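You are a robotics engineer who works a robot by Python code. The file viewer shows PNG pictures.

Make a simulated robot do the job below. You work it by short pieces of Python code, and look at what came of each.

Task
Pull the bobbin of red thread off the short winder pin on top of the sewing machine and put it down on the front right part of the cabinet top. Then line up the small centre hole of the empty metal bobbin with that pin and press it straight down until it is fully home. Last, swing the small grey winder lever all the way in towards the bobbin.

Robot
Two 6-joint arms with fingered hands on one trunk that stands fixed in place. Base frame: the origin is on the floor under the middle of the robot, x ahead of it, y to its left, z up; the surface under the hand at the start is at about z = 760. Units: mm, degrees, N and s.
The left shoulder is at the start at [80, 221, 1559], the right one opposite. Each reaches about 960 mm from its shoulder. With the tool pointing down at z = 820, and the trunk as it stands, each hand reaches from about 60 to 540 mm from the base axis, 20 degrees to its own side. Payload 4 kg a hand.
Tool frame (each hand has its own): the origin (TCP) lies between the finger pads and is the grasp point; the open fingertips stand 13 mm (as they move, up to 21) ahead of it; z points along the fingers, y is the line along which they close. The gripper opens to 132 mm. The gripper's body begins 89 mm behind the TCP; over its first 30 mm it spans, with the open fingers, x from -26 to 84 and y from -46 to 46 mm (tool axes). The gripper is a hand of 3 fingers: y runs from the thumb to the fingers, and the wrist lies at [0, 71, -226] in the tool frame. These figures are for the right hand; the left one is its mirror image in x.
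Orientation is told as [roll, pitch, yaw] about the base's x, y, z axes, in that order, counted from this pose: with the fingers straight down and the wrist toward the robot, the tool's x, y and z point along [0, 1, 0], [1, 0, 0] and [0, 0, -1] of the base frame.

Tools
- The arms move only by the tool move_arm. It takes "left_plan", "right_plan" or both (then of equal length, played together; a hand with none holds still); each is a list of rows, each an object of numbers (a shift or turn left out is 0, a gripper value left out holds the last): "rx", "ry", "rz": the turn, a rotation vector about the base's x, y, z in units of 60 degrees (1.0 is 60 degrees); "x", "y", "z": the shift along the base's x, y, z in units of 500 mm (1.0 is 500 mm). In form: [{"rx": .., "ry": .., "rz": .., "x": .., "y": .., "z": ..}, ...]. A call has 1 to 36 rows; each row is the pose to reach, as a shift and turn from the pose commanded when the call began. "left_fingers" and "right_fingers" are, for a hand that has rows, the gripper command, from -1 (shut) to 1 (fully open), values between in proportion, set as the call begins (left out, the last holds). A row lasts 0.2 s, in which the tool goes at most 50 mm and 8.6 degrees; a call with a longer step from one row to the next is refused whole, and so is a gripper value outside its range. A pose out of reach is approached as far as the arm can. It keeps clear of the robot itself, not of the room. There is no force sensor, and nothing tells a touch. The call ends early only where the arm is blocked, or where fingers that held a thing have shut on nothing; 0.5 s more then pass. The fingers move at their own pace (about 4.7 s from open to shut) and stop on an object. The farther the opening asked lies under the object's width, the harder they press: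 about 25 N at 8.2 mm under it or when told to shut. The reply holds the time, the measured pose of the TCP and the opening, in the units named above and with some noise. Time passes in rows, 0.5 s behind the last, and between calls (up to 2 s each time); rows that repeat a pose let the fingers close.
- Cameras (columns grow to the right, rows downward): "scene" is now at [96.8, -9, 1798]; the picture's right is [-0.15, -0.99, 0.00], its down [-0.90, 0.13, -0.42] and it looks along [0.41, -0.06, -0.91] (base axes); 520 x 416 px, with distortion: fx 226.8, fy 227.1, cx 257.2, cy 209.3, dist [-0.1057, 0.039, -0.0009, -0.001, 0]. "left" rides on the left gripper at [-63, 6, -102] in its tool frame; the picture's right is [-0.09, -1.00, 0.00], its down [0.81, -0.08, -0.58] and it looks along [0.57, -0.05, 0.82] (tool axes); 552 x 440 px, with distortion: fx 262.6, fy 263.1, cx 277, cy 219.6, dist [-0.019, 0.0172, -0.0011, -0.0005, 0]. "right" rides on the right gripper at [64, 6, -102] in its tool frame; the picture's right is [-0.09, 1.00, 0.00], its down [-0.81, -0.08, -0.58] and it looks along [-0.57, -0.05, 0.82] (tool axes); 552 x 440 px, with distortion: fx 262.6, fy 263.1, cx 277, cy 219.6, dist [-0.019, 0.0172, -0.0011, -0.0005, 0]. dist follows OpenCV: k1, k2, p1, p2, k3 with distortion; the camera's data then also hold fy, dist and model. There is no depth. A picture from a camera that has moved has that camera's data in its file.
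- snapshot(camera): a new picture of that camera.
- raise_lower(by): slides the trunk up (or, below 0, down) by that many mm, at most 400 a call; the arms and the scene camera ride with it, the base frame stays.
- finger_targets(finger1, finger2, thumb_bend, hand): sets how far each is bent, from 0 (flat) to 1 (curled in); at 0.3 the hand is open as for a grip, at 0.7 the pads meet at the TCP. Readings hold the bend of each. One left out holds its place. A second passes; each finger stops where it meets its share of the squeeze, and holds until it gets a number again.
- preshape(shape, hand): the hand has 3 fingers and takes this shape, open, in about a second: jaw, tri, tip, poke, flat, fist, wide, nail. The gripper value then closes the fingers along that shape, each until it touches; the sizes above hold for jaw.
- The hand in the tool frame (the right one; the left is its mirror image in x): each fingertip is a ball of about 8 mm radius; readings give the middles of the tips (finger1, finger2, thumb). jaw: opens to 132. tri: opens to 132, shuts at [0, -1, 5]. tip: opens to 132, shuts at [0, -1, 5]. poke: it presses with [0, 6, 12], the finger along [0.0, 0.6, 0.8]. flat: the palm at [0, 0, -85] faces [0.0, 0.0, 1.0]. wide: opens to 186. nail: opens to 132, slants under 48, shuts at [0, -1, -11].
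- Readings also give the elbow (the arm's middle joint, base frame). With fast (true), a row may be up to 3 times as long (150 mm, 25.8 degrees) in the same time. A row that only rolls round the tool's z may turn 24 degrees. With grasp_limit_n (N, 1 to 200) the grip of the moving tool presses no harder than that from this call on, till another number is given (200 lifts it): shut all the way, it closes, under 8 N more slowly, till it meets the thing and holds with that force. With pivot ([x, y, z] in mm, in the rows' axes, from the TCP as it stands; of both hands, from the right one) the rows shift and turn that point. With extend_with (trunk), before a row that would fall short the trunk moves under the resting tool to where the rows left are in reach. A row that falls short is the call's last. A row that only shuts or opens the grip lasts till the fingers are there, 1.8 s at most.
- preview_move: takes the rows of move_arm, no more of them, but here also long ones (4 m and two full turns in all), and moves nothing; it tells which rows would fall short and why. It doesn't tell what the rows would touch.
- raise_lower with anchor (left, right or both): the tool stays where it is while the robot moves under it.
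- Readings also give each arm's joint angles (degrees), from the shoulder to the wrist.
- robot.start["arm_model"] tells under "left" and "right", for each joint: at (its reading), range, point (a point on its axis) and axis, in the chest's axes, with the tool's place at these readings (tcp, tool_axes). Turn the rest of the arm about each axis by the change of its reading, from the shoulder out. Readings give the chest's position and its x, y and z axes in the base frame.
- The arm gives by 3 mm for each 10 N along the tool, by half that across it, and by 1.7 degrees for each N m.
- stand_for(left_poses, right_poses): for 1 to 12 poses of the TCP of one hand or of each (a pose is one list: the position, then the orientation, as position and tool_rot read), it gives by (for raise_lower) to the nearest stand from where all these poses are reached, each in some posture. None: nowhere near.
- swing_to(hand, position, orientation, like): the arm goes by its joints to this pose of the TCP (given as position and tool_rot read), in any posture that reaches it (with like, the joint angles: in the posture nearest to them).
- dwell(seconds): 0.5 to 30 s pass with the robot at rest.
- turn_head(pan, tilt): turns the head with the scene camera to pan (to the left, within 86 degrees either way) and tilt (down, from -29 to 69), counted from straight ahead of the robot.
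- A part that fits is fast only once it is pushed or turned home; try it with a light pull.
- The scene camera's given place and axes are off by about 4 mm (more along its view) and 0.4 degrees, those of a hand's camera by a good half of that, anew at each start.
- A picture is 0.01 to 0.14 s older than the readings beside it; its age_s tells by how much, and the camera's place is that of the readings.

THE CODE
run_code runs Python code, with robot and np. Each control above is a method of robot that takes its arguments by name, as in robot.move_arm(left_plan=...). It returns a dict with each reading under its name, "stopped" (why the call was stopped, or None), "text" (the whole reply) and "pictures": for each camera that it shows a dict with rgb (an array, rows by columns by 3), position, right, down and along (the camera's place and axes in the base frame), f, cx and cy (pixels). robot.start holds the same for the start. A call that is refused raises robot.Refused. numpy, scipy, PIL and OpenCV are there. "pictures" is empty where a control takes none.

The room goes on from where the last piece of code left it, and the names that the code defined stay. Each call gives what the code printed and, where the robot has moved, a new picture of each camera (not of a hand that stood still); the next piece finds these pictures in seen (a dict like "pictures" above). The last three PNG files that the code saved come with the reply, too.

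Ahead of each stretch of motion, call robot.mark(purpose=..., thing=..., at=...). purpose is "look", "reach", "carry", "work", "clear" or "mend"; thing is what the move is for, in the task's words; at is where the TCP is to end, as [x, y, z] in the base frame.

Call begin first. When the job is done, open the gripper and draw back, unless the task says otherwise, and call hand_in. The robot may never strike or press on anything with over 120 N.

Request:
begin()

```text
The code runs in /workdir/runs/start0.
time: 0.0
left_position: [600.0, 222.1, 942.5]
left_tool_rot: [-0.1, 0.0, 0.1]
left_finger_gap: 132.1
left_shape: jaw
left_bend: [0.3, 0.3, 0.3]
left_fingertips: [[-12.0, 74.4, 4.1], [11.8, 73.6, 5.2], [0.3, -73.6, 3.8]]
left_joint angles: [0.0, 38.9, 0.0, 36.9, 0.0, -115.7, 0.0]
left_elbow: [343.3, 222.4, 1290.6]
right_position: [601.4, -221.1, 941.9]
right_tool_rot: [0.0, 0.1, 0.0]
right_finger_gap: 131.7
right_shape: jaw
right_bend: [0.3, 0.3, 0.3]
right_fingertips: [[12.1, 73.9, 5.0], [-12.4, 73.6, 5.0], [0.4, -75.1, 3.9]]
right_joint angles: [0.0, 38.8, 0.0, 37.2, 0.0, -115.9, 0.0]
right_elbow: [344.0, -221.0, 1289.6]
trunk travel left (down, up): [-811.0, 29.0]
chest position: [5.5, 0.4, 1558.3]
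chest axes: [[1.0, 0.0, -0.0036], [0.0, 1.0, 0.0], [0.0036, 0.0, 1.0]]
head pan, tilt: [-8.4, 65.2]
at 0 s; pictures: scene, right, left
```

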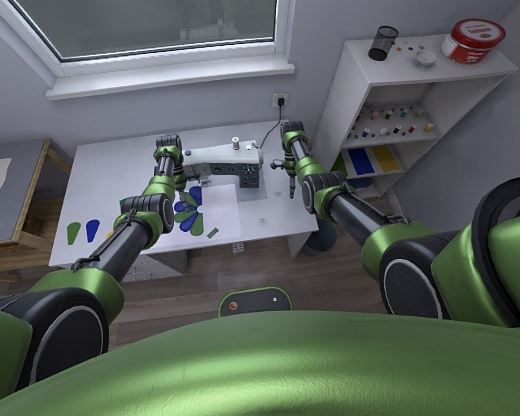

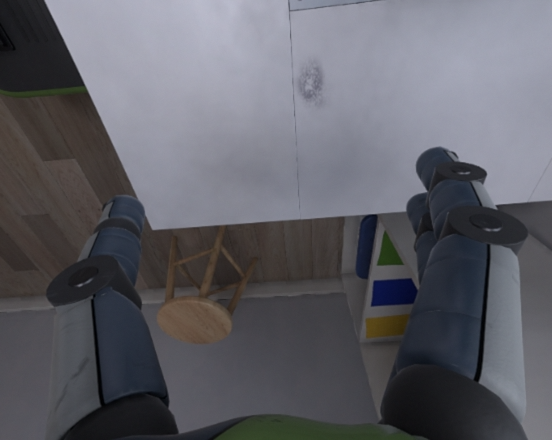

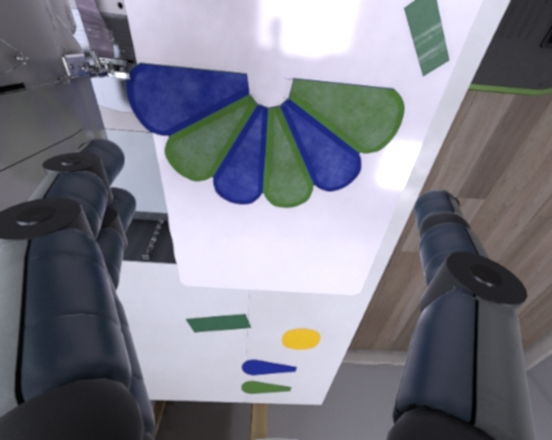

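```python
import cv2, json
from PIL import Image
print(robot.start.keys())
P=robot.start['pictures']
for k,v in P.items():
    print(k,{a:b for a,b in v.items() if a!='rgb'})
def crop(p,x0,y0,x1,y1,s,name):
    im=p['rgb'] if isinstance(p,dict) else p
    c=np.asarray(im)[y0:y1,x0:x1].astype(np.uint8)
    c=cv2.resize(c,None,fx=s,fy=s,interpolation=cv2.INTER_CUBIC)
    Image.fromarray(c).save(name)
crop(P['scene'],160,110,320,260,6,'a.png')
print(robot.start['arm_model'])
```

```text
dict_keys(['stopped', 'text', 'time', 'left_position', 'left_tool_rot', 'left_finger_gap', 'left_shape', 'left_bend', 'left_fingertips', 'left_joint angles', 'left_elbow', 'right_position', 'right_tool_rot', 'right_finger_gap', 'right_shape', 'right_bend', 'right_fingertips', 'right_joint angles', 'right_elbow', 'trunk travel left (down, up)', 'chest position', 'chest axes', 'head pan, tilt', 'pictures', 'arm_model'])
scene {'position': array([  96.8,   -9. , 1798. ]), 'right': array([-1.467e-01, -9.892e-01,  5.000e-04]), 'down': array([-0.8991,  0.1331, -0.4169]), 'along': array([ 0.4124, -0.0616, -0.9089]), 'f': 226.8, 'cx': 257.2, 'cy': 209.3, 'fy': 227.1, 'dist': array([-0.1057,  0.039 , -0.0009, -0.001 ,  0.    ]), 'model': 'radial', 'age_s': 0.026}
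right {'position': array([ 606.8, -157. , 1045.3]), 'right': array([ 0.9956, -0.0935, -0.0015]), 'down': array([-0.0757, -0.8148,  0.5748]), 'along': array([-0.055 , -0.5721, -0.8184]), 'f': 262.6, 'cx': 277.0, 'cy': 219.6, 'fy': 263.1, 'dist': array([-0.019 ,  0.0172, -0.0011, -0.0005,  0.    ]), 'model': 'radial', 'age_s': 0.052}
left {'position': array([ 607. ,  157. , 1043.8]), 'right': array([-0.9957, -0.0925,  0.002 ]), 'down': array([-0.0744,  0.8139,  0.5761]), 'along': array([-0.055 ,  0.5736, -0.8173]), 'f': 262.6, 'cx': 277.0, 'cy': 219.6, 'fy': 263.1, 'dist': array([-0.019 ,  0.0172, -0.0011, -0.0005,  0.    ]), 'model': 'radial', 'age_s': 0.019}
{'left': {'at': [0.0, 38.87, 0.0, 36.94, 0.0, -115.67, 0.0], 'range': [[-107.0, 107.0], [-66.0, 124.0], [0.0, 0.0], [2.0, 147.0], [-164.0, 164.0], [-115.0, 115.0], [-172.0, 172.0]], 'point': [[74.0, 220.8, 104.0], [74.4, 220.8, 0.4], [145.3, 220.8, -86.9], [340.2, 220.8, -266.8], [437.3, 220.9, -330.0], [662.9, 220.9, -386.3], [618.3, 220.9, -440.1]], 'axis': [[-0.0036, 0.0, 1.0], [0.0, -1.0, 0.0], [0.0, 0.0, 0.0], [0.0, -1.0, 0.0], [-0.9704, 0.0, 0.2417], [0.0, -1.0, 0.0], [0.6382, 0.0, 0.7698]], 'slides': [False, False, False, False, False, False, False], 'tcp': [593.6, 220.9, -612.3], 'tool_axes': [[-0.0001, 1.0, 0.0], [1.0, 0.0001, 0.0059], [0.0059, 0.0, -1.0]]}, 'right': {'at': [0.0, 38.79, 0.0, 37.21, 0.0, -115.87, 0.0], 'range': [[-107.0, 107.0], [-66.0, 124.0], [0.0, 0.0], [2.0, 147.0], [-164.0, 164.0], [-115.0, 115.0], [-172.0, 172.0]], 'point': [[74.0, -220.8, 104.0], [74.4, -220.8, 0.4], [145.2, -220.8, -87.0], [339.9, -220.8, -267.1], [437.1, -220.8, -330.1], [663.0, -220.8, -385.5], [618.3, -220.8, -439.4]], 'axis': [[0.0036, 0.0, -1.0], [0.0, -1.0, 0.0], [0.0, 0.0, 0.0], [0.0, -1.0, 0.0], [0.9712, 0.0,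 -0.2383], [0.0, -1.0, 0.0001], [-0.6382, 0.0, -0.7699]], 'slides': [False, False, False, False, False, False, False], 'tcp': [593.6, -220.9, -611.5], 'tool_axes': [[0.0001, 1.0, -0.0001], [1.0, -0.0001, 0.0059], [0.0059, -0.0001, -1.0]]}}
at 0 s; pictures: a.png
```

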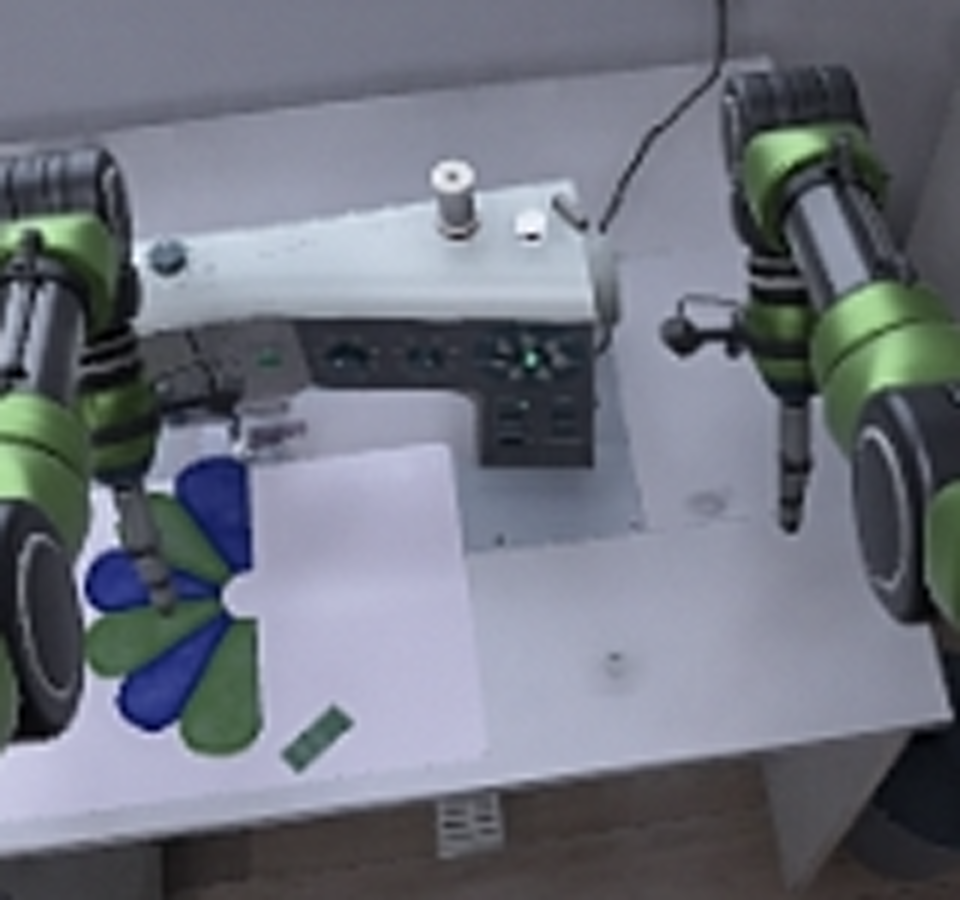

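```python
def K(p): return np.array([[p['f'],0,p['cx']],[0,p.get('fy',p['f']),p['cy']],[0,0,1.]])
def Rc(p): return np.array([p['right'],p['down'],p['along']],float).T
def ray(p,u,v):
    n=cv2.undistortPoints(np.array([[[u,v]]],float),K(p),np.array(p['dist'],float))[0,0]
    d=Rc(p)@np.array([n[0],n[1],1.]); return np.array(p['position'],float),d/np.linalg.norm(d)
def onz(p,u,v,z):
    o,d=ray(p,u,v); return o+d*(z-o[2])/d[2]
def proj(p,X):
    X=np.atleast_2d(np.array(X,float)); c=(X-np.array(p['position']))@Rc(p)
    return cv2.projectPoints(c,np.zeros(3),np.zeros(3),K(p),np.array(p['dist'],float))[0][:,0]
def tri(obs):
    A=np.zeros((3,3));b=np.zeros(3)
    for p,u,v in obs:
        o,d=ray(p,u,v);M=np.eye(3)-np.outer(d,d);A+=M;b+=M@o
    X=np.linalg.solve(A,b)
    return X,[np.round(proj(p,X)[0]-[u,v],2) for p,u,v in obs]
r=robot.snapshot(camera='scene'); print(r.keys(), r['time'])
def avg(cam,n=6):
    L=[robot.snapshot(camera=cam)['pictures'][cam] for i in range(n)]
    p=dict(L[-1]); p['rgb']=np.mean([l['rgb'].astype(float) for l in L],0)
    for k in ['position','right','down','along']:
        p[k]=np.mean([l[k] for l in L],0)
    return p
S0=avg('scene',8)
print(robot.snapshot(camera='scene')['time'])
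crop(S0,225,128,275,168,20,'a.png')
crop(S0,240,200,290,240,20,'b.png')
print('empty',onz(S0,262.2,220,765))
for z in [980,1000,1020,1040,1060]: print(z,onz(S0,248,147.3,z),onz(S0,258.5,162.5,z))
for uv in [(258.5,187.3),(240,187.3),(318,230),(288,119.5),(160,250),(267,198),(241,235)]: print(uv,onz(S0,*uv,760))
```

```text
Traceback (most recent call last):
  File "code2", line 18, in <module>
    r=robot.snapshot(camera='scene'); print(r.keys(), r['time'])
                                                      ~^^^^^^^^
KeyError: 'time'
at 0 s; pictures: none, as the robot has not moved
```

```python
print(r.keys(), r.get('text'))
def avg(cam,n=6):
    L=[robot.snapshot(camera=cam)['pictures'][cam] for i in range(n)]
    p=dict(L[-1]); p['rgb']=np.mean([l['rgb'].astype(float) for l in L],0)
    for k in ['position','right','down','along']:
        p[k]=np.mean([l[k] for l in L],0)
    return p
S0=avg('scene',8)
crop(S0,225,128,275,168,20,'a.png')
crop(S0,240,200,290,240,20,'b.png')
print('empty',onz(S0,262.2,220,765))
for z in [980,1000,1020,1040,1060]: print(z,onz(S0,248,147.3,z),onz(S0,258.5,162.5,z))
for uv in [(258.5,187.3),(240,187.3),(318,230),(288,119.5),(160,250),(267,198),(241,235)]: print(uv,onz(S0,*uv,760))
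```

```text
dict_keys(['stopped', 'text', 'taken', 'pictures']) taken
empty [504.84495218 -94.82418598 765.        ]
980 [782.27027745 -68.57754541 980.        ] [ 690.98472211 -103.33644429  980.        ]
1000 [ 765.51061297  -67.12088171 1000.        ] [ 676.45697829 -101.02992976 1000.        ]
1020 [ 748.75094848  -65.66421801 1020.        ] [ 661.92923447  -98.72341523 1020.        ]
1040 [ 731.991284   -64.2075543 1040.       ] [ 647.40149066  -96.4169007  1040.        ]
1060 [ 715.23161951  -62.7508906  1060.        ] [ 632.87374684  -94.11038617 1060.        ]
(258.5, 187.3) [ 692.86665876 -104.83941115  760.        ]
(240, 187.3) [707.20766643  -8.2942771  760.        ]
(318, 230) [ 414.54208053 -356.45424633  760.        ]
(288, 119.5) [1152.5018414  -361.99551644  760.        ]
(160, 250) [425.17671786 407.7936802  760.        ]
(267, 198) [ 623.68726188 -138.72246615  760.        ]
(241, 235) [445.18569487  17.34721708 760.        ]
at 0 s; pictures: a.png, b.png
```

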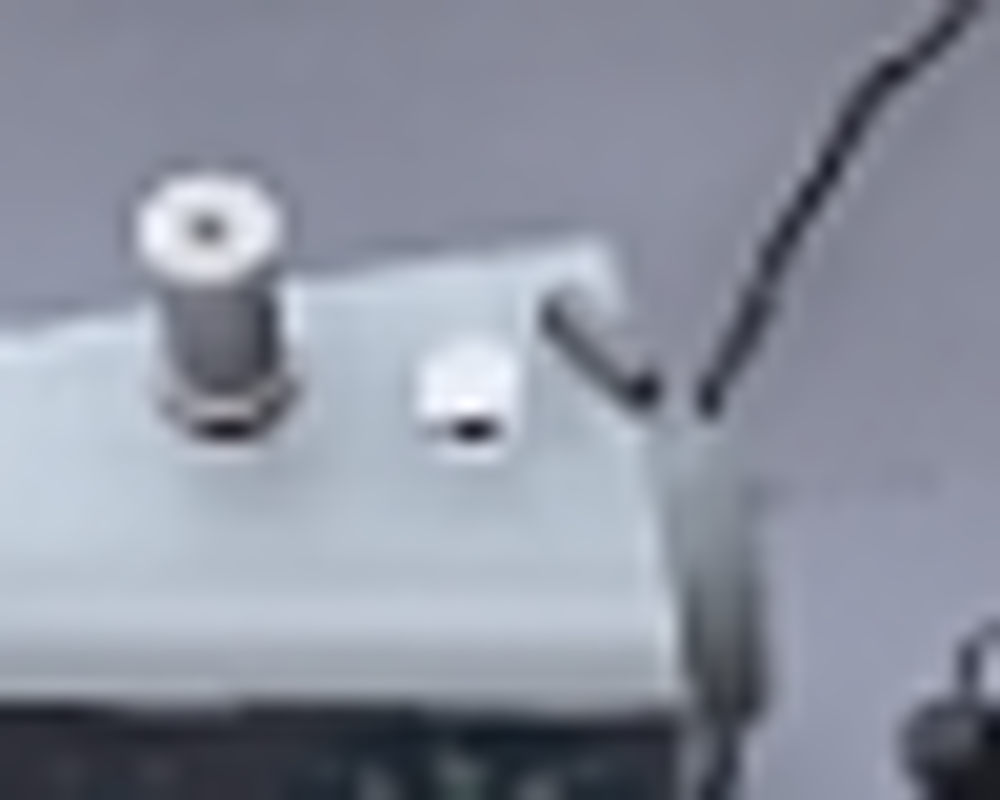

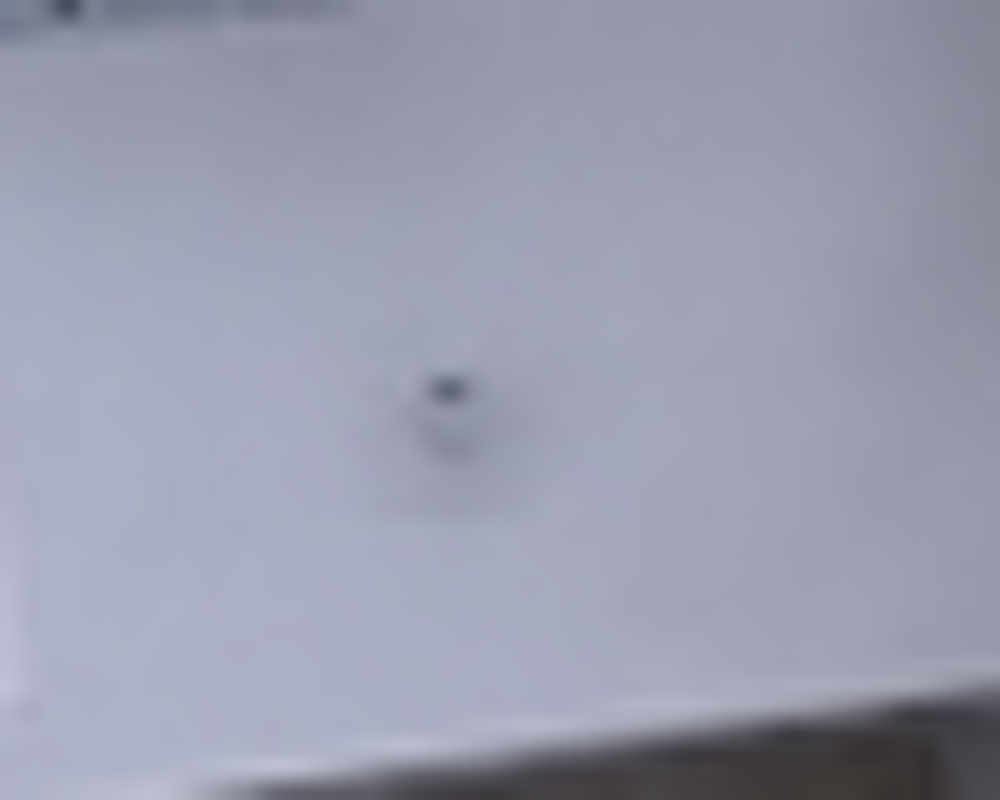

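```python
from scipy.spatial.transform import Rotation as Rot
from scipy.optimize import least_squares
np.set_printoptions(precision=2,suppress=True,linewidth=160)
R0=np.array([[0,1,0],[1,0,0],[0,0,-1.]]).T
def Rt(rpy): return Rot.from_euler('xyz',rpy,degrees=True).as_matrix()@R0
def rpy_of(R): return Rot.from_matrix(R@R0.T).as_euler('xyz',degrees=True)
AM=robot.start['arm_model']
CH=np.array(robot.start['chest position']); CA=np.array(robot.start['chest axes']).T
def fk(q,hand='right',dz=0,pts=False):
    m=AM[hand]; R=np.eye(3); t=np.zeros(3); PP=[]
    for i in range(7):
        a=np.array(m['axis'][i]); p=np.array(m['point'][i])
        PP.append(CA@(R@p+t)+CH+[0,0,dz])
        if np.linalg.norm(a)<.5: continue
        Ri=Rot.from_rotvec(a/np.linalg.norm(a)*np.radians(q[i]-m['at'][i])).as_matrix()
        t=R@(p-Ri@p)+t; R=R@Ri
    pos=CA@(R@np.array(m['tcp'])+t)+CH+[0,0,dz]; RR=CA@R@np.array(m['tool_axes']).T
    return (pos,RR,np.array(PP)) if pts else (pos,RR)
IDX=[0,1,3,4,5,6]
def ik(pos,R,q0,hand='right',dz=0):
    rg=np.array(AM[hand]['range'])[IDX]
    def f(x):
        q=np.zeros(7);q[IDX]=x;p,RR=fk(q,hand,dz)
        return np.r_[p-pos,Rot.from_matrix(RR@R.T).as_rotvec()*300]
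    x0=np.clip(np.array(q0)[IDX],rg[:,0]+.01,rg[:,1]-.01)
    s=least_squares(f,x0,bounds=(rg[:,0],rg[:,1]))
    q=np.zeros(7);q[IDX]=s.x
    return q,np.linalg.norm(s.fun)
q0=robot.start['right_joint angles']
print(fk(q0))
for name,pos in [('pin',[750,-66,1020]),('above',[750,-66,1090]),('tab',[505,-95,772])]:
  for dz in [0,-100,-200,-300]:
    for yaw in [-160,-135,-110,-90,-45,0,45,90,135,160]:
        best=None
        for s in [q0,[0,40,0,60,-60,-60,90],[0,40,0,60,60,-60,-90]]:
            q,e=ik(np.array(pos),Rt([0,0,yaw]),s,dz=dz)
            if best is None or e<best[1]-.01: best=(q,e)
        if best[1]<1: print(name,dz,yaw,best[0].round(0))
```

```text
(array([ 596.83, -220.5 ,  944.75]), array([[ 0.,  1.,  0.],
       [ 1., -0., -0.],
       [-0.,  0., -1.]]))
pin 0 -160 [-12.  42.   0.  45.   7. -47. 169.]
pin 0 -135 [-10.  45.   0.  38.  28. -53. 134.]
pin 0 160 [ -16.   46.    0.   38.  -29.  -53. -132.]
pin -100 -160 [-12.  41.   0.  62.   6. -64. 172.]
pin -100 -135 [-10.  44.   0.  58.  24. -69. 143.]
pin -100 -110 [ -8.  49.   0.  48.  36. -78. 116.]
pin -100 -90 [ -7.  56.   0.  34.  40. -86.  96.]
pin -100 135 [ -18.   49.    0.   48.  -36.  -79. -115.]
pin -100 160 [ -16.   44.    0.   58.  -24.  -69. -142.]
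pin -200 -135 [-10.  48.   0.  67.  22. -81. 148.]
pin -200 -110 [ -8.  52.   0.  59.  35. -90. 124.]
pin -200 -90 [ -7.  57.   0.  49.  40. -98. 106.]
pin -200 90 [ -19.   69.    0.   26.  -39. -105.  -78.]
pin -200 135 [ -18.   52.    0.   59.  -35.  -90. -123.]
pin -200 160 [ -16.   48.    0.   67.  -23.  -82. -147.]
pin -300 -135 [-10.  55.   0.  71.  22. -91. 152.]
pin -300 -110 [ -8.  59.   0.  63.  35. -99. 130.]
pin -300 -90 [  -7.   64.    0.   53.   42. -106.  113.]
pin -300 90 [ -19.   72.    0.   35.  -42. -115.  -87.]
pin -300 135 [ -18.   59.    0.   62.  -36.  -99. -130.]
pin -300 160 [ -16.   55.    0.   71.  -22.  -92. -151.]
above 0 -160 [-12.  41.   0.  58.   6. -59. 171.]
above 0 -135 [-10.  43.   0.  54.  24. -65. 140.]
above 0 -110 [ -8.  49.   0.  43.  36. -74. 113.]
above 0 -90 [ -7.  59.   0.  23.  40. -80.  90.]
above 0 135 [ -18.   50.    0.   42.  -37.  -74. -112.]
above 0 160 [ -16.   43.    0.   53.  -25.  -65. -139.]
above -100 -135 [-10.  46.   0.  65.  22. -78. 147.]
above -100 -110 [ -8.  51.   0.  57.  35. -87. 122.]
above -100 -90 [ -7.  56.   0.  46.  40. -95. 103.]
above -100 90 [-19.  73.   0.  12. -38. -98. -72.]
above -100 135 [ -18.   51.    0.   56.  -35.  -87. -121.]
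above -100 160 [ -16.   46.    0.   65.  -23.  -78. -146.]
above -200 -135 [-10.  53.   0.  70.  22. -89. 151.]
above -200 -110 [ -8.  57.   0.  62.  35. -96. 129.]
above -200 -90 [  -7.   61.    0.   53.   41. -104.  111.]
above -200 90 [ -19.   70.    0.   34.  -41. -113.  -85.]
above -200 135 [ -18.   57.    0.   62.  -35.  -97. -128.]
above -200 160 [ -16.   53.    0.   70.  -22.  -89. -150.]
above -300 -135 [-10.  62.   0.  70.  22. -97. 154.]
above -300 -110 [  -8.   66.    0.   62.   36. -103.  134.]
above -300 -90 [  -7.   70.    0.   52.   43. -110.  117.]
above -300 135 [ -18.   66.    0.   61.  -36. -103. -133.]
above -300 160 [ -16.   62.    0.   70.  -23.  -97. -153.]
tab 0 -160 [-16.   8.   0.  54.   7. -22. 170.]
tab 0 -135 [-11.  10.   0.  52.  41. -33. 117.]
tab 0 -110 [ -8.  14.   0.  45.  48. -49.  89.]
tab 0 -90 [ -7.  20.   0.  36.  47. -60.  71.]
tab 0 135 [-25.  17.   0.  42. -48. -54. -82.]
tab 0 160 [ -23.   11.    0.   50.  -45.  -38. -107.]
tab -100 -135 [-11.   2.   0.  80.  28. -50. 134.]
tab -100 -110 [ -8.   5.   0.  76.  39. -65. 107.]
tab -100 -90 [ -7.   9.   0.  71.  41. -78.  89.]
tab -100 -45 [  -9.   19.    0.   57.   32. -101.   53.]
tab -100 0 [ -14.   26.    0.   47.   10. -111.   15.]
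tab -100 45 [ -20.   24.    0.   49.  -17. -110.  -25.]
tab -100 90 [-25.  16.   0.  61. -36. -95. -63.]
tab -100 135 [-25.   7.   0.  74. -40. -70. -99.]
tab -100 160 [ -23.    3.    0.   79.  -32.  -54. -125.]
tab -200 -135 [-11.   0.   0.  99.  23. -66. 143.]
tab -200 -110 [ -8.   4.   0.  95.  35. -79. 117.]
tab -200 -90 [ -7.   7.   0.  90.  40. -91. 100.]
tab -200 90 [ -25.   13.    0.   82.  -38. -110.  -74.]
tab -200 135 [ -25.    5.    0.   93.  -37.  -84. -110.]
tab -200 160 [ -23.    1.    0.   98.  -28.  -69. -134.]
tab -300 -135 [-11.   3.   0. 112.  21. -81. 150.]
tab -300 -110 [ -8.   6.   0. 108.  34. -92. 127.]
tab -300 -90 [  -7.   10.    0.  104.   41. -103.  111.]
tab -300 135 [ -25.    7.    0.  107.  -37.  -97. -120.]
tab -300 160 [ -23.    4.    0.  111.  -26.  -84. -142.]
at 0 s; pictures: none, as the robot has not moved
```

```python
from scipy.interpolate import CubicSpline, PchipInterpolator
CMD={'p':np.array([600.7,-221.1,942.2]),'R':Rt([0,0,0])}
def path(wps,R1=None,vmax=40.,wmax=7.8,nmin=2,rot_span=(0,1),ease=True):
    P=np.array([CMD['p']]+[np.array(w,float) for w in wps])
    d=np.r_[0,np.cumsum(np.maximum(np.linalg.norm(np.diff(P,axis=0),axis=1),1e-6))]
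    f=PchipInterpolator(d/d[-1],P,axis=0)
    rv=Rot.from_matrix((CMD['R'] if R1 is None else R1)@CMD['R'].T).as_rotvec(degrees=True)
    for n in range(nmin,37):
        t=np.arange(n+1)/n
        s=(0.5*t+0.5*(3*t*t-2*t**3)) if ease else t
        X=f(s); a=np.clip((s-rot_span[0])/(rot_span[1]-rot_span[0]),0,1)
        if np.linalg.norm(np.diff(X,axis=0),axis=1).max()<=vmax and np.diff(a).max()*np.linalg.norm(rv)<=wmax: break
    return [dict(zip(['x','y','z','rx','ry','rz'],[float(v) for v in np.r_[(X[i]-CMD['p'])/500,rv*a[i]/60]])) for i in range(1,n+1)]
LOG=[]
def play(rows,gap=None,**kw):
    if gap is not None: kw['right_fingers']=float(np.clip(gap/66-1,-1,1))
    r=robot.move_arm(right_plan=rows,**kw); l=rows[-1]
    CMD['p']=CMD['p']+500*np.array([l.get(k,0) for k in 'xyz'])
    CMD['R']=Rot.from_rotvec(60*np.array([l.get(k,0) for k in ['rx','ry','rz']]),degrees=True).as_matrix()@CMD['R']
    LOG.append(r)
    print('stopped',r['stopped'],'| cmd',CMD['p'],rpy_of(CMD['R']))
    print({k:r[k] for k in r if k.startswith('right_') or k in('time','chest position')})
    return r
rows=path([[615,-218,1010],[700,-160,1125]],Rt([0,0,-140]))
print(len(rows))
pv=robot.preview_move(right_plan=rows); print(pv['text'])
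q=q0
for w in rows[::2]:
    p=CMD['p']+500*np.array([w[k] for k in 'xyz']); R=Rot.from_rotvec(60*np.array([w[k] for k in ['rx','ry','rz']]),degrees=True).as_matrix()@CMD['R']
    q,e=ik(p,R,q); print(p,q.round(0),round(e,1))
```

```text
23
right hand would fall short: row 1, 2, 3, 4, 5, 6, 7, 8, 9, 10, 11, 12, 13, 14, 15 (row 1: joint 5 at its end (1 is at the shoulder); short by 5.0 mm and 2.0 degrees; another posture of the arm reaches the last pose; with extend_with the robot looks for a place from which the rows are in reach)
right fingertips at the last pose, as now bent (base frame): [[649.0, -217.0, 1122.0], [633.0, -198.0, 1122.0], [755.0, -112.0, 1123.0]]
[ 601.3  -221.07  947.94] [   0.   40.    0.   35.    2. -115.    3.] 1.0
[ 603.39 -220.78  962.76] [   1.   42.    0.   33.    8. -115.   12.] 8.8
[ 606.95 -220.02  980.88] [   3.   43.    0.   34.   15. -115.   23.] 16.4
[ 612.09 -218.74 1000.67] [   4.   41.    0.   40.   23. -115.   37.] 21.2
[ 618.8  -216.73 1020.57] [   5.   36.    0.   53.   31. -115.   54.] 15.5
[ 627.81 -212.26 1040.63] [   6.   33.    0.   64.   38. -114.   71.] 0.0
[ 639.   -205.29 1060.09] [   5.   32.    0.   69.   41. -107.   86.] 0.0
[ 651.79 -196.38 1078.12] [   5.   31.    0.   73.   41. -100.  100.] 0.0
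[ 665.37 -186.38 1094.04] [  3.  31.   0.  76.  38. -93. 113.] 0.0
[ 678.71 -176.3  1107.34] [  2.  31.   0.  78.  34. -87. 125.] 0.0
[ 690.65 -167.17 1117.72] [ -0.  32.   0.  79.  29. -82. 136.] 0.0
[ 700. -160. 1125.] [ -2.  32.   0.  79.  24. -79. 144.] 0.0
at 0 s; pictures: scene
```

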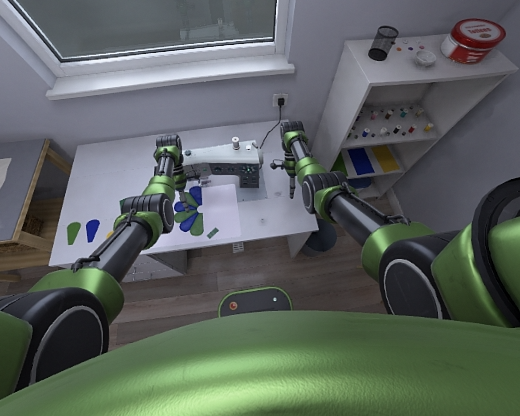

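```python
def sm(a): a=np.clip(a,0,1); return 3*a*a-2*a**3
def rows_from(poses):
    out=[]
    for p,R in poses:
        rv=Rot.from_matrix(R@CMD['R'].T).as_rotvec(degrees=True)
        out.append(dict(zip(['x','y','z','rx','ry','rz'],[float(v) for v in np.r_[(np.array(p)-CMD['p'])/500,rv/60]])))
    return out
T=np.array([722,-120,1100.]); n=22; poses=[]
for i in range(1,n+1):
    t=i/n; s=0.6*t+0.4*sm(t)
    d=T-CMD['p']; p=CMD['p']+np.r_[d[:2]*sm((t-0.4)/0.6),d[2]*sm((t-0.17)/0.83)]
    poses.append((p,Rt([0,0,-140*s])))
rows=rows_from(poses)
pv=robot.preview_move(right_plan=rows); print(pv['text'])
if 'fall short' not in pv['text']:
    robot.mark(purpose='reach',thing='bobbin of red thread',at=T.tolist())
    r=play(rows,gap=56)
```

```text
every row is in reach
right fingertips at the last pose, as now bent (base frame): [[671.0, -177.0, 1097.0], [655.0, -158.0, 1097.0], [777.0, -72.0, 1098.0]]
stopped None | cmd [ 722. -120. 1100.] [   0.    0. -140.]
{'time': 5.9, 'right_position': [719.4, -119.0, 1102.3], 'right_tool_rot': [-0.1, -0.1, -140.0], 'right_finger_gap': 54.9, 'right_shape': 'jaw', 'right_bend': [0.53, 0.53, 0.53], 'right_fingertips': [[11.9, 36.1, 5.9], [-12.1, 36.3, 6.4], [0.1, -36.7, 4.2]], 'right_joint angles': [-5.4, 34.7, 0.0, 71.3, 22.5, -72.7, 145.1], 'right_elbow': [324.4, -198.1, 1270.6], 'chest position': [5.5, 0.6, 1558.3]}
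at 6 s; pictures: scene, right
```

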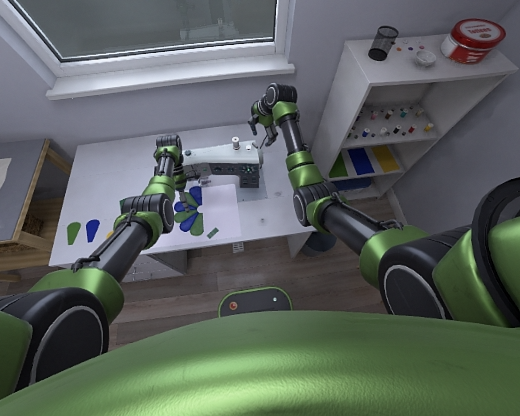

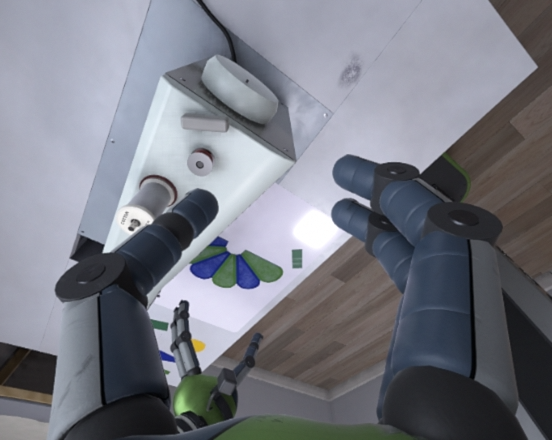

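```python
H1=avg('right',10); S1=avg('scene',8)
print({a:b for a,b in H1.items() if a!='rgb'})
print({a:b for a,b in S1.items() if a!='rgb'})
print([robot.snapshot(camera='right')['pictures']['right']['position'] for i in range(5)])
crop(H1,160,95,260,195,10,'a.png')
crop(S1,225,128,275,168,20,'b.png')
crop(H1,100,40,420,300,3,'c.png')
```

```text
{'position': array([ 755.9, -172.7, 1204.3]), 'right': array([-0.82, -0.57,  0.  ]), 'down': array([-0.46,  0.67,  0.58]), 'along': array([-0.33,  0.47, -0.82]), 'f': 262.6, 'cx': 277.0, 'cy': 219.6, 'fy': 263.1, 'dist': array([-0.02,  0.02, -0.  , -0.  ,  0.  ]), 'model': 'radial', 'age_s': 0.045}
{'position': array([  96.7,   -8.7, 1798. ]), 'right': array([-0.15, -0.99,  0.  ]), 'down': array([-0.9 ,  0.13, -0.42]), 'along': array([ 0.41, -0.06, -0.91]), 'f': 226.8, 'cx': 257.2, 'cy': 209.3, 'fy': 227.1, 'dist': array([-0.11,  0.04, -0.  , -0.  ,  0.  ]), 'model': 'radial', 'age_s': 0.019}
[array([ 755.9, -172.7, 1204.3]), array([ 755.9, -172.7, 1204.3]), array([ 755.9, -172.7, 1204.3]), array([ 755.9, -172.7, 1204.3]), array([ 755.9, -172.7, 1204.3])]
at 6 s; pictures: a.png, b.png, c.png
```

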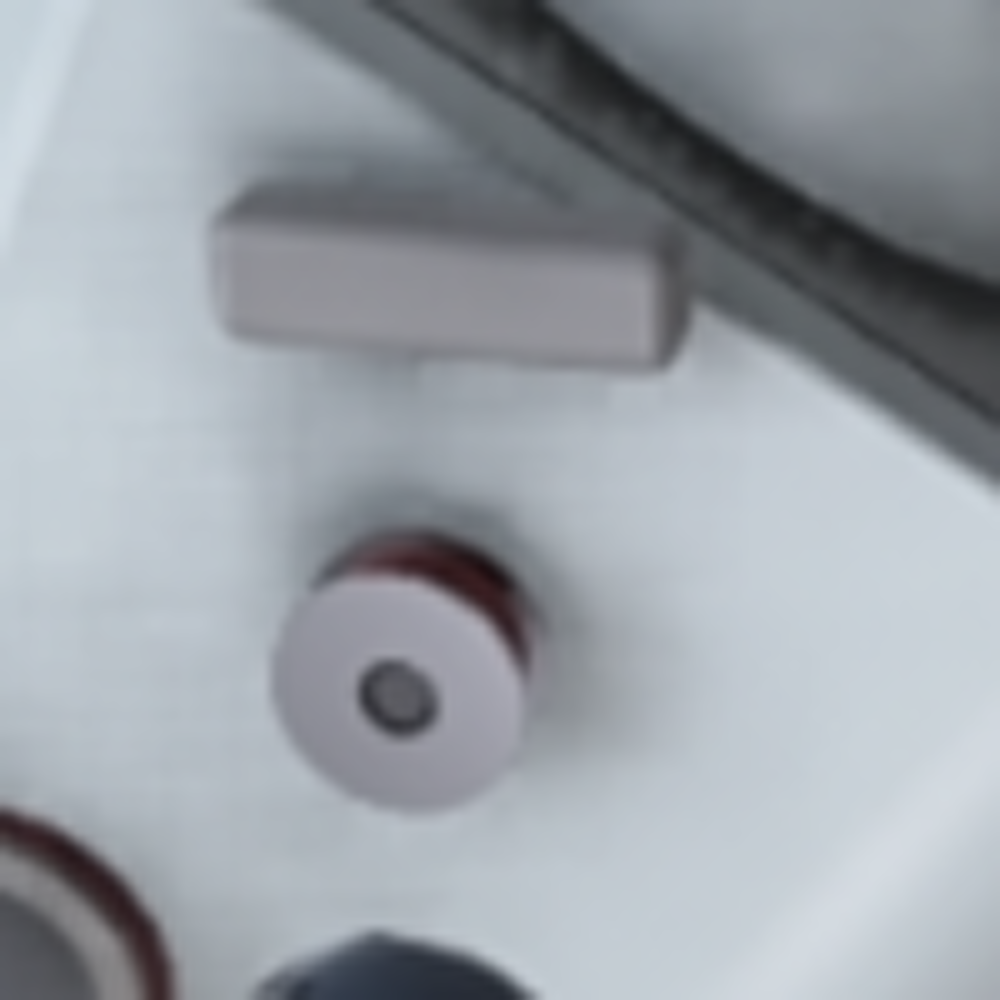

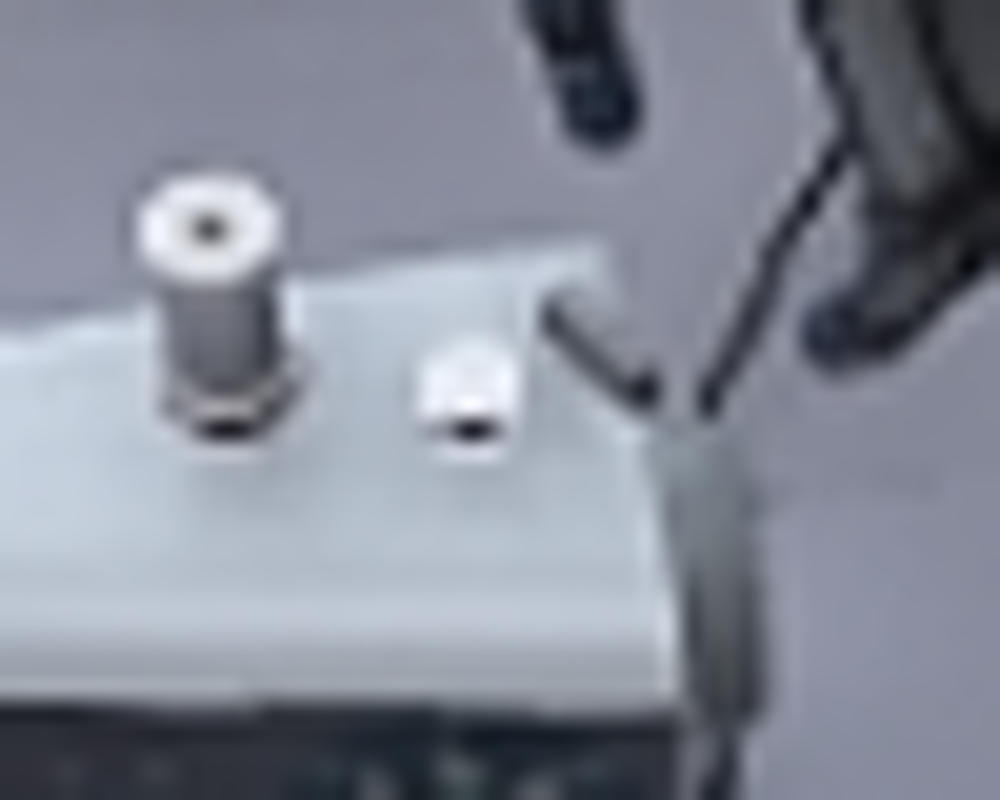

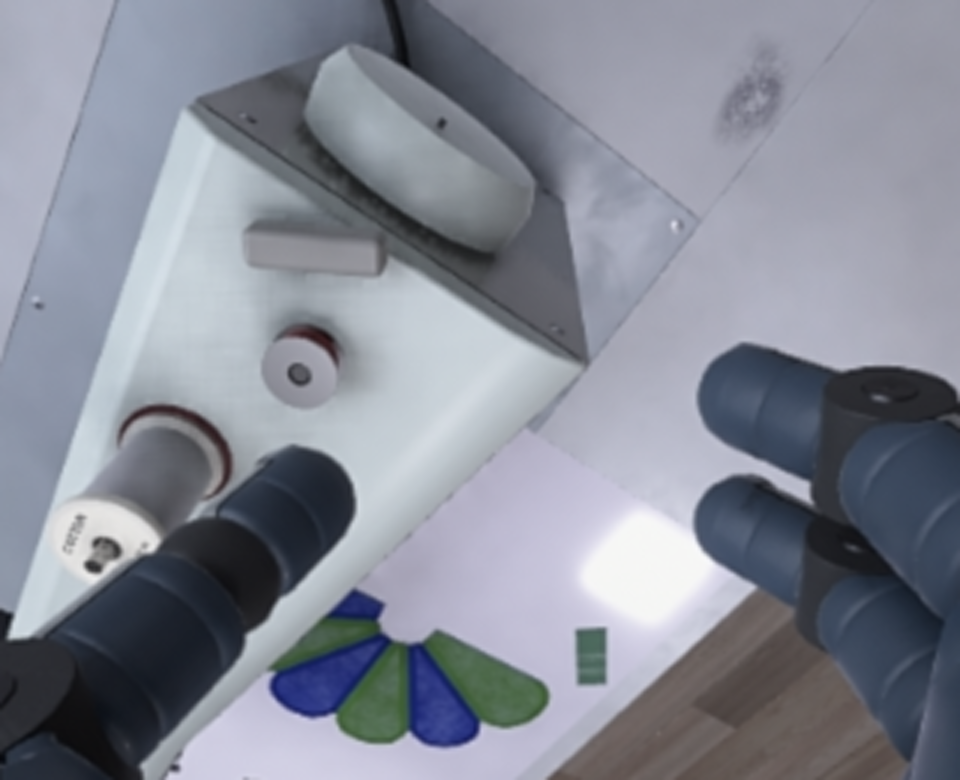

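```python
def px(X,Y,x0,y0,s): return x0+(X+.5)/s-.5,y0+(Y+.5)/s-.5
B,e=tri([(H1,*px(399,693,160,95,10)),(S1,*px(468,383,225,128,20))]);print(B,e)
print('spool top',tri([(H1,*px(105,548,100,40,3)),(S1,*px(210,230,225,128,20))]))
print('lever far',tri([(H1,*px(220,275,160,95,10)),(S1,*px(560,285,225,128,20))]))
print('lever near',tri([(H1,*px(655,310,160,95,10)),(S1,*px(650,365,225,128,20))]))
print('bed screw',tri([(H1,*px(676,226,100,40,3)),(S1,*px(636,525,160,110,6))]))
H0=robot.start['pictures']['right']
print('stain',tri([(H1,*px(752,100,100,40,3)),(S1,*px(706,501,160,110,6)),(H0,311,80)]))
print('bed corner',tri([(H1,*px(699,219,100,40,3)),(H0,289.5,10.5)]))
for a in [(272,680),(527,710),(400,572),(410,814)]: print(onz(H1,*px(*a,160,95,10),B[2])-B)
```

```text
[ 759.12  -67.74 1009.83] [array([-2.11,  1.03]), array([0.34, 0.25])]
spool top (array([ 779.23,  -15.3 , 1044.66]), [array([-2.75,  0.98]), array([0.29, 0.38])])
lever far (array([ 782.98,  -91.09, 1011.46]), [array([-1.57,  0.74]), array([0.23, 0.16])])
lever near (array([ 756.05, -107.33, 1013.46]), [array([-1.3 ,  0.78]), array([0.22, 0.11])])
bed screw (array([ 629.83, -131.05,  760.8 ]), [array([ 0.58, -0.51]), array([-0.23, -0.03])])
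stain (array([ 638.35, -195.3 ,  767.35]), [array([0.12, 1.56]), array([0.13, 0.33]), array([3.39, 0.83])])
bed corner (array([ 619.13, -139.56,  750.26]), [array([ 0.24, -0.35]), array([-0.01, -0.95])])
[7.7  2.93 0.  ]
[-9.96 -6.19  0.  ]
[  3.19 -10.86   0.  ]
[-6.22  7.34  0.  ]
at 6 s; pictures: none, as the robot has not moved
```

```python
OFF=np.array([719.4,-119,1102.3])-CMD['p']; CMD['p']=CMD['p']+OFF
RG=Rt([0,0,-153])
T=np.array([758.2,-69.0,1040])-2.2*RG[:,1]
rows=path([[745,-84,1075],T],RG,vmax=22)
print(len(rows),robot.preview_move(right_plan=rows)['text'])
robot.mark(purpose='reach',thing='bobbin of red thread',at=T.tolist())
r=play(rows,gap=38)
H2=avg('right',8); print(H2['position'],proj(H2,B))
crop(H2,190,100,370,260,6,'a.png')
```

```text
5 every row is in reach
right fingertips at the last pose, as now bent (base frame): [[734.0, -96.0, 1033.0], [723.0, -74.0, 1033.0], [794.0, -52.0, 1035.0]]
stopped None | cmd [ 760.16  -68.   1040.  ] [   0.    0. -153.]
{'time': 7.5, 'right_position': [761.3, -70.4, 1039.6], 'right_tool_rot': [0.1, -0.2, -152.7], 'right_finger_gap': 37.9, 'right_shape': 'jaw', 'right_bend': [0.58, 0.58, 0.58], 'right_fingertips': [[11.9, 26.5, 5.1], [-11.2, 27.2, 5.4], [0.5, -27.1, 3.4]], 'right_joint angles': [-11.0, 42.9, 0.0, 46.5, 13.2, -51.3, 159.0], 'right_elbow': [356.9, -166.7, 1310.1], 'chest position': [6.3, 0.4, 1558.8]}
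[ 785.3 -126.9 1143.4] [[280.01 177.22]]
at 7 s; pictures: scene, right, a.png
```

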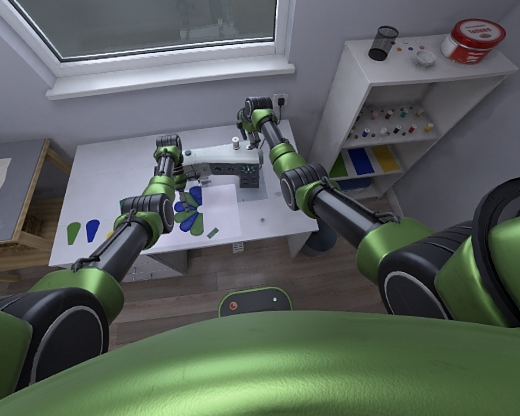

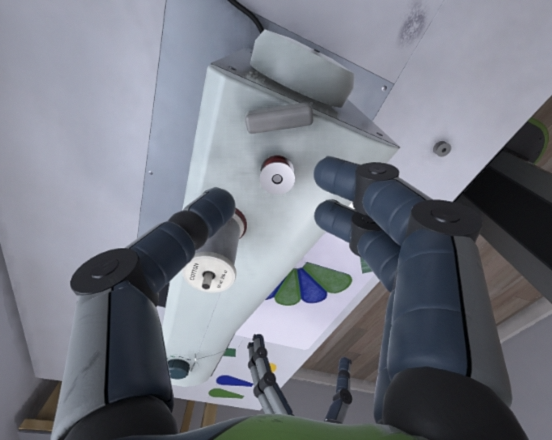

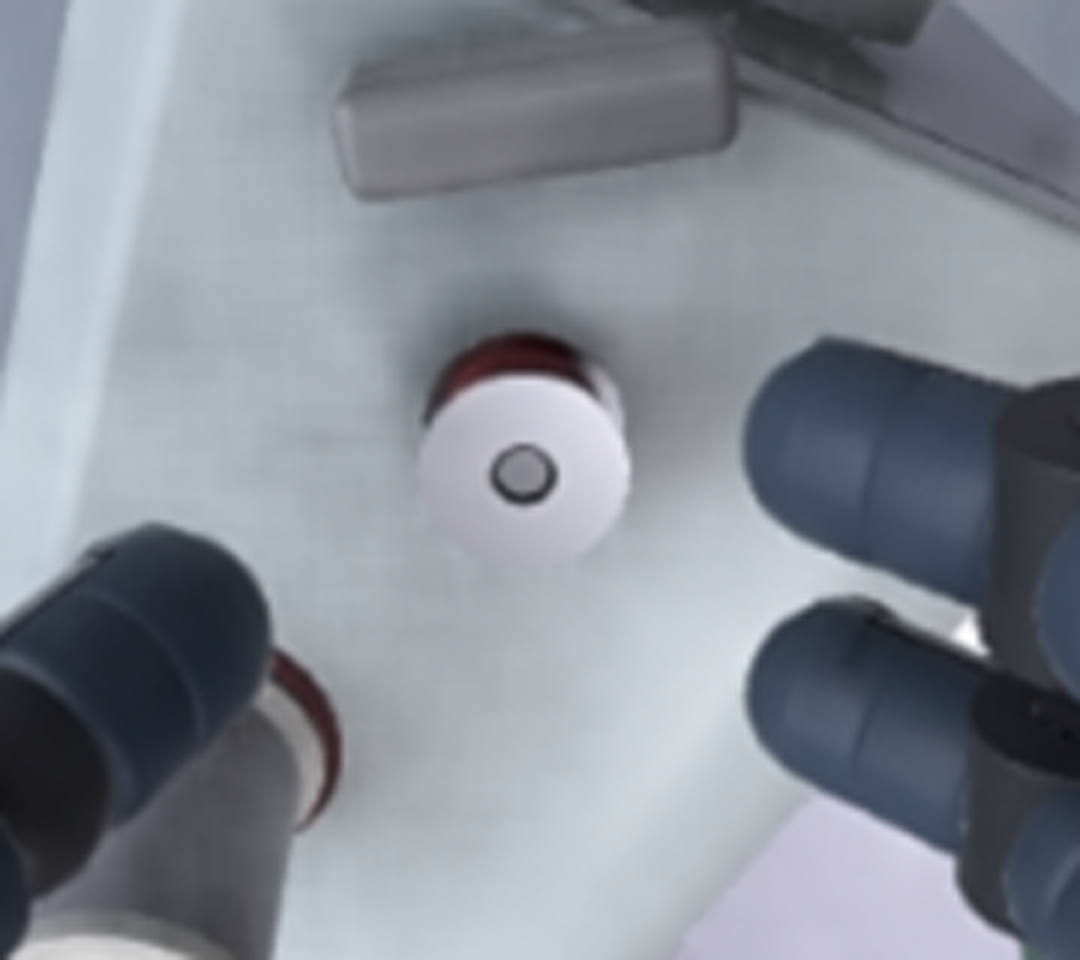

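```python
b1=px(399,693,160,95,10); b2=px(524,473,190,100,6)
print(tri([(H1,*b1),(H2,*b2)]))
B,e=tri([(H1,*b1),(H2,*b2),(S1,*px(468,383,225,128,20))]);print(B,e)
for z in [1004,1007,1010,1013]:
    print(z,onz(H1,*b1,z),onz(H2,*b2,z),np.linalg.norm(onz(H2,*px(418,472,190,100,6),z)-onz(H2,*px(630,470,190,100,6),z)))
def overlay(p,x0,y0,x1,y1,s,name,curves=(),pts=(),gain=1):
    c=np.clip(np.asarray(p['rgb'])[y0:y1,x0:x1].astype(np.float32)*gain,0,255)
    c=np.clip(cv2.resize(c,None,fx=s,fy=s,interpolation=cv2.INTER_CUBIC),0,255).astype(np.uint8)
    cols=[(255,255,0),(0,255,0),(255,0,255),(0,255,255),(255,80,0)]
    for i,C in enumerate(curves):
        uv=(proj(p,C)-[x0,y0]+.5)*s-.5
        for a in uv: cv2.circle(c,(int(round(a[0])),int(round(a[1]))),1,cols[i%5],-1)
    for X in pts:
        a=(proj(p,X)[0]-[x0,y0]+.5)*s-.5; cv2.drawMarker(c,(int(a[0]),int(a[1])),(255,0,0),cv2.MARKER_CROSS,12)
    Image.fromarray(c).save(name)
def circ(c,r,n=(0,0,1),N=60):
    n=np.array(n,float);n/=np.linalg.norm(n);a=np.cross(n,[.3,1,.1]);a/=np.linalg.norm(a);b=np.cross(n,a)
    t=np.linspace(0,2*np.pi,N,endpoint=False); return np.array(c)+r*(np.outer(np.cos(t),a)+np.outer(np.sin(t),b))
def tips(r): return np.array(r['right_position'])+np.array(r['right_fingertips'])@Rt(r['right_tool_rot']).T
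cs=[circ(t,8,t-H2['position']) for t in tips(r)]
Bc=onz(H2,*b2,1010)
overlay(H2,190,100,370,260,6,'a.png',cs+[circ(Bc,10.2),circ(Bc-[0,0,11.5],10.2)])
crop(H2,422,129,462,169,20,'b.png')
print(r['pictures'].keys())
print(Rt(r['right_tool_rot']).T@(H2['position']-r['right_position']))
print(seen['right']['position'])
```

```text
(array([758.01, -60.49, 994.69]), [array([-0.17,  1.04]), array([ 0.01, -1.47])])
[ 759.69  -67.19 1009.45] [array([-2.95,  0.98]), array([ 1.78, -1.02]), array([0.21, 0.22])]
1004 [ 758.19  -66.39 1004.  ] [ 759.37  -63.77 1004.  ] 20.623015873805283
1007 [ 758.16  -67.98 1007.  ] [ 759.93  -65.13 1007.  ] 20.179192002776485
1010 [ 758.12  -69.58 1010.  ] [ 760.48  -66.49 1010.  ] 19.735368131747684
1013 [ 758.09  -71.17 1013.  ] [ 761.04  -67.85 1013.  ] 19.291544260718883
dict_keys([])
[  61.4     4.95 -103.68]
[ 785.3 -126.9 1143.4]
at 7 s; pictures: a.png, b.png
```

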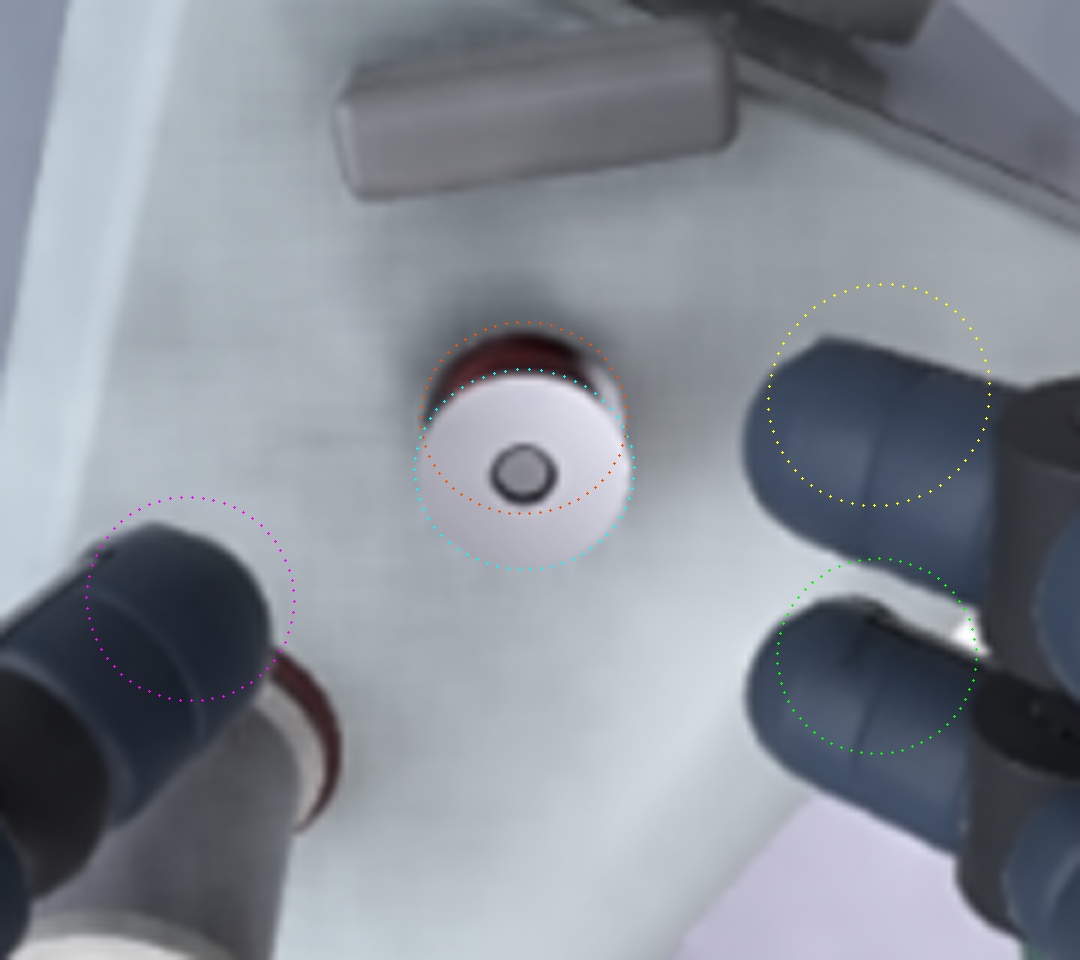

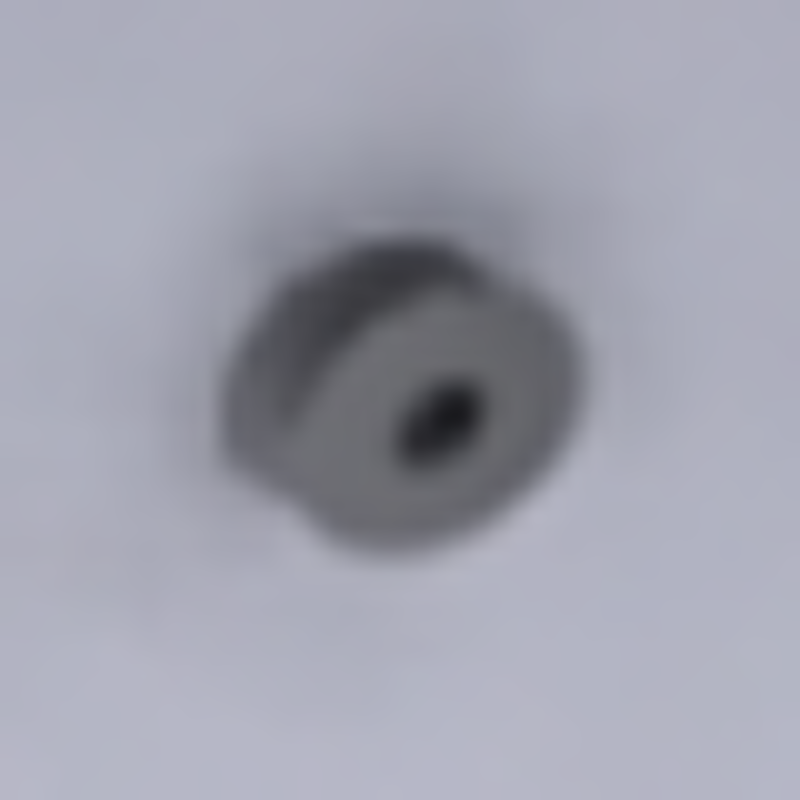

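```python
st=robot.start; Rs=Rt(st['right_tool_rot'])
CT=Rs.T@(H0['position']-np.array(st['right_position'])); CR=Rs.T@Rc(H0)
print(CT); print(np.array2string(CR.T,precision=4))
Rl=Rt(st['left_tool_rot']); L0=st['pictures']['left']
print(Rl.T@(L0['position']-np.array(st['left_position']))); print(np.array2string((Rl.T@Rc(L0)).T,precision=4))
def tcp_of(p):
    R=Rc(p)@CR.T; return p['position']-R@CT,R
for h in (H1,H2):
    t,R=tcp_of(h); print(t,rpy_of(R))
for l in LOG:
    p,R=fk(l['right_joint angles']); print('fk',p,rpy_of(R),l['right_position'],l['chest axes'])
t,R=tcp_of(H2)
cs=[circ(x,8,x-H2['position']) for x in t+np.array([[12,27,5.3],[-12,27,5.3],[0,-27.3,4]])@R.T]
overlay(H2,190,100,370,260,6,'a.png',cs)
print(LOG[-1]['text'])
```

```text
[  64.1     5.22 -103.41]
[[-0.0935  0.9956 -0.0002]
 [-0.8148 -0.0767 -0.5747]
 [-0.5721 -0.0536  0.8185]]
[ -65.29    6.89 -101.19]
[[-0.0908 -0.9959 -0.0018]
 [ 0.813  -0.073  -0.5775]
 [ 0.5751 -0.054   0.8163]]
[ 718.22 -120.18 1101.08] [  -0.19   -0.14 -139.92]
[ 760.26  -67.84 1039.89] [   0.08   -0.19 -152.66]
fk [ 715.4  -119.86 1104.  ] [   0.      0.02 -139.97] [719.4, -119.0, 1102.3] [[1.0, 0.0, -0.0036], [0.0, 1.0, -0.0001], [0.0036, 0.0001, 1.0]]
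fk [ 756.11  -69.19 1042.47] [   0.12   -0.01 -152.76] [761.3, -70.4, 1039.6] [[1.0, 0.0, -0.0038], [0.0, 1.0, -0.0004], [0.0038, 0.0004, 1.0]]
time: 7.5
left_position: [599.8, 222.4, 942.5]
left_tool_rot: [-0.1, 0.0, 0.1]
left_finger_gap: 132.1
left_shape: jaw
left_bend: [0.3, 0.3, 0.3]
left_fingertips: [[-12.0, 74.4, 4.1], [11.8, 73.6, 5.2], [0.3, -73.6, 3.8]]
left_joint angles: [0.0, 38.8, 0.0, 37.1, 0.0, -115.8, 0.0]
left_elbow: [343.3, 222.4, 1290.6]
right_position: [761.3, -70.4, 1039.6]
right_tool_rot: [0.1, -0.2, -152.7]
right_finger_gap: 37.9
right_shape: jaw
right_bend: [0.58, 0.58, 0.58]
right_fingertips: [[11.9, 26.5, 5.1], [-11.2, 27.2, 5.4], [0.5, -27.1, 3.4]]
right_joint angles: [-11.0, 42.9, 0.0, 46.5, 13.2, -51.3, 159.0]
right_elbow: [356.9, -166.7, 1310.1]
right joints allow a turn about the tool's z of: [10.0, -40.0]
trunk travel left (down, up): [-811.0, 29.0]
chest position: [6.3, 0.4, 1558.8]
chest axes: [[1.0, 0.0, -0.0038], [0.0, 1.0, -0.0004], [0.0038, 0.0004, 1.0]]
head pan, tilt: [-8.4, 65.2]
at 7 s; pictures: a.png
```

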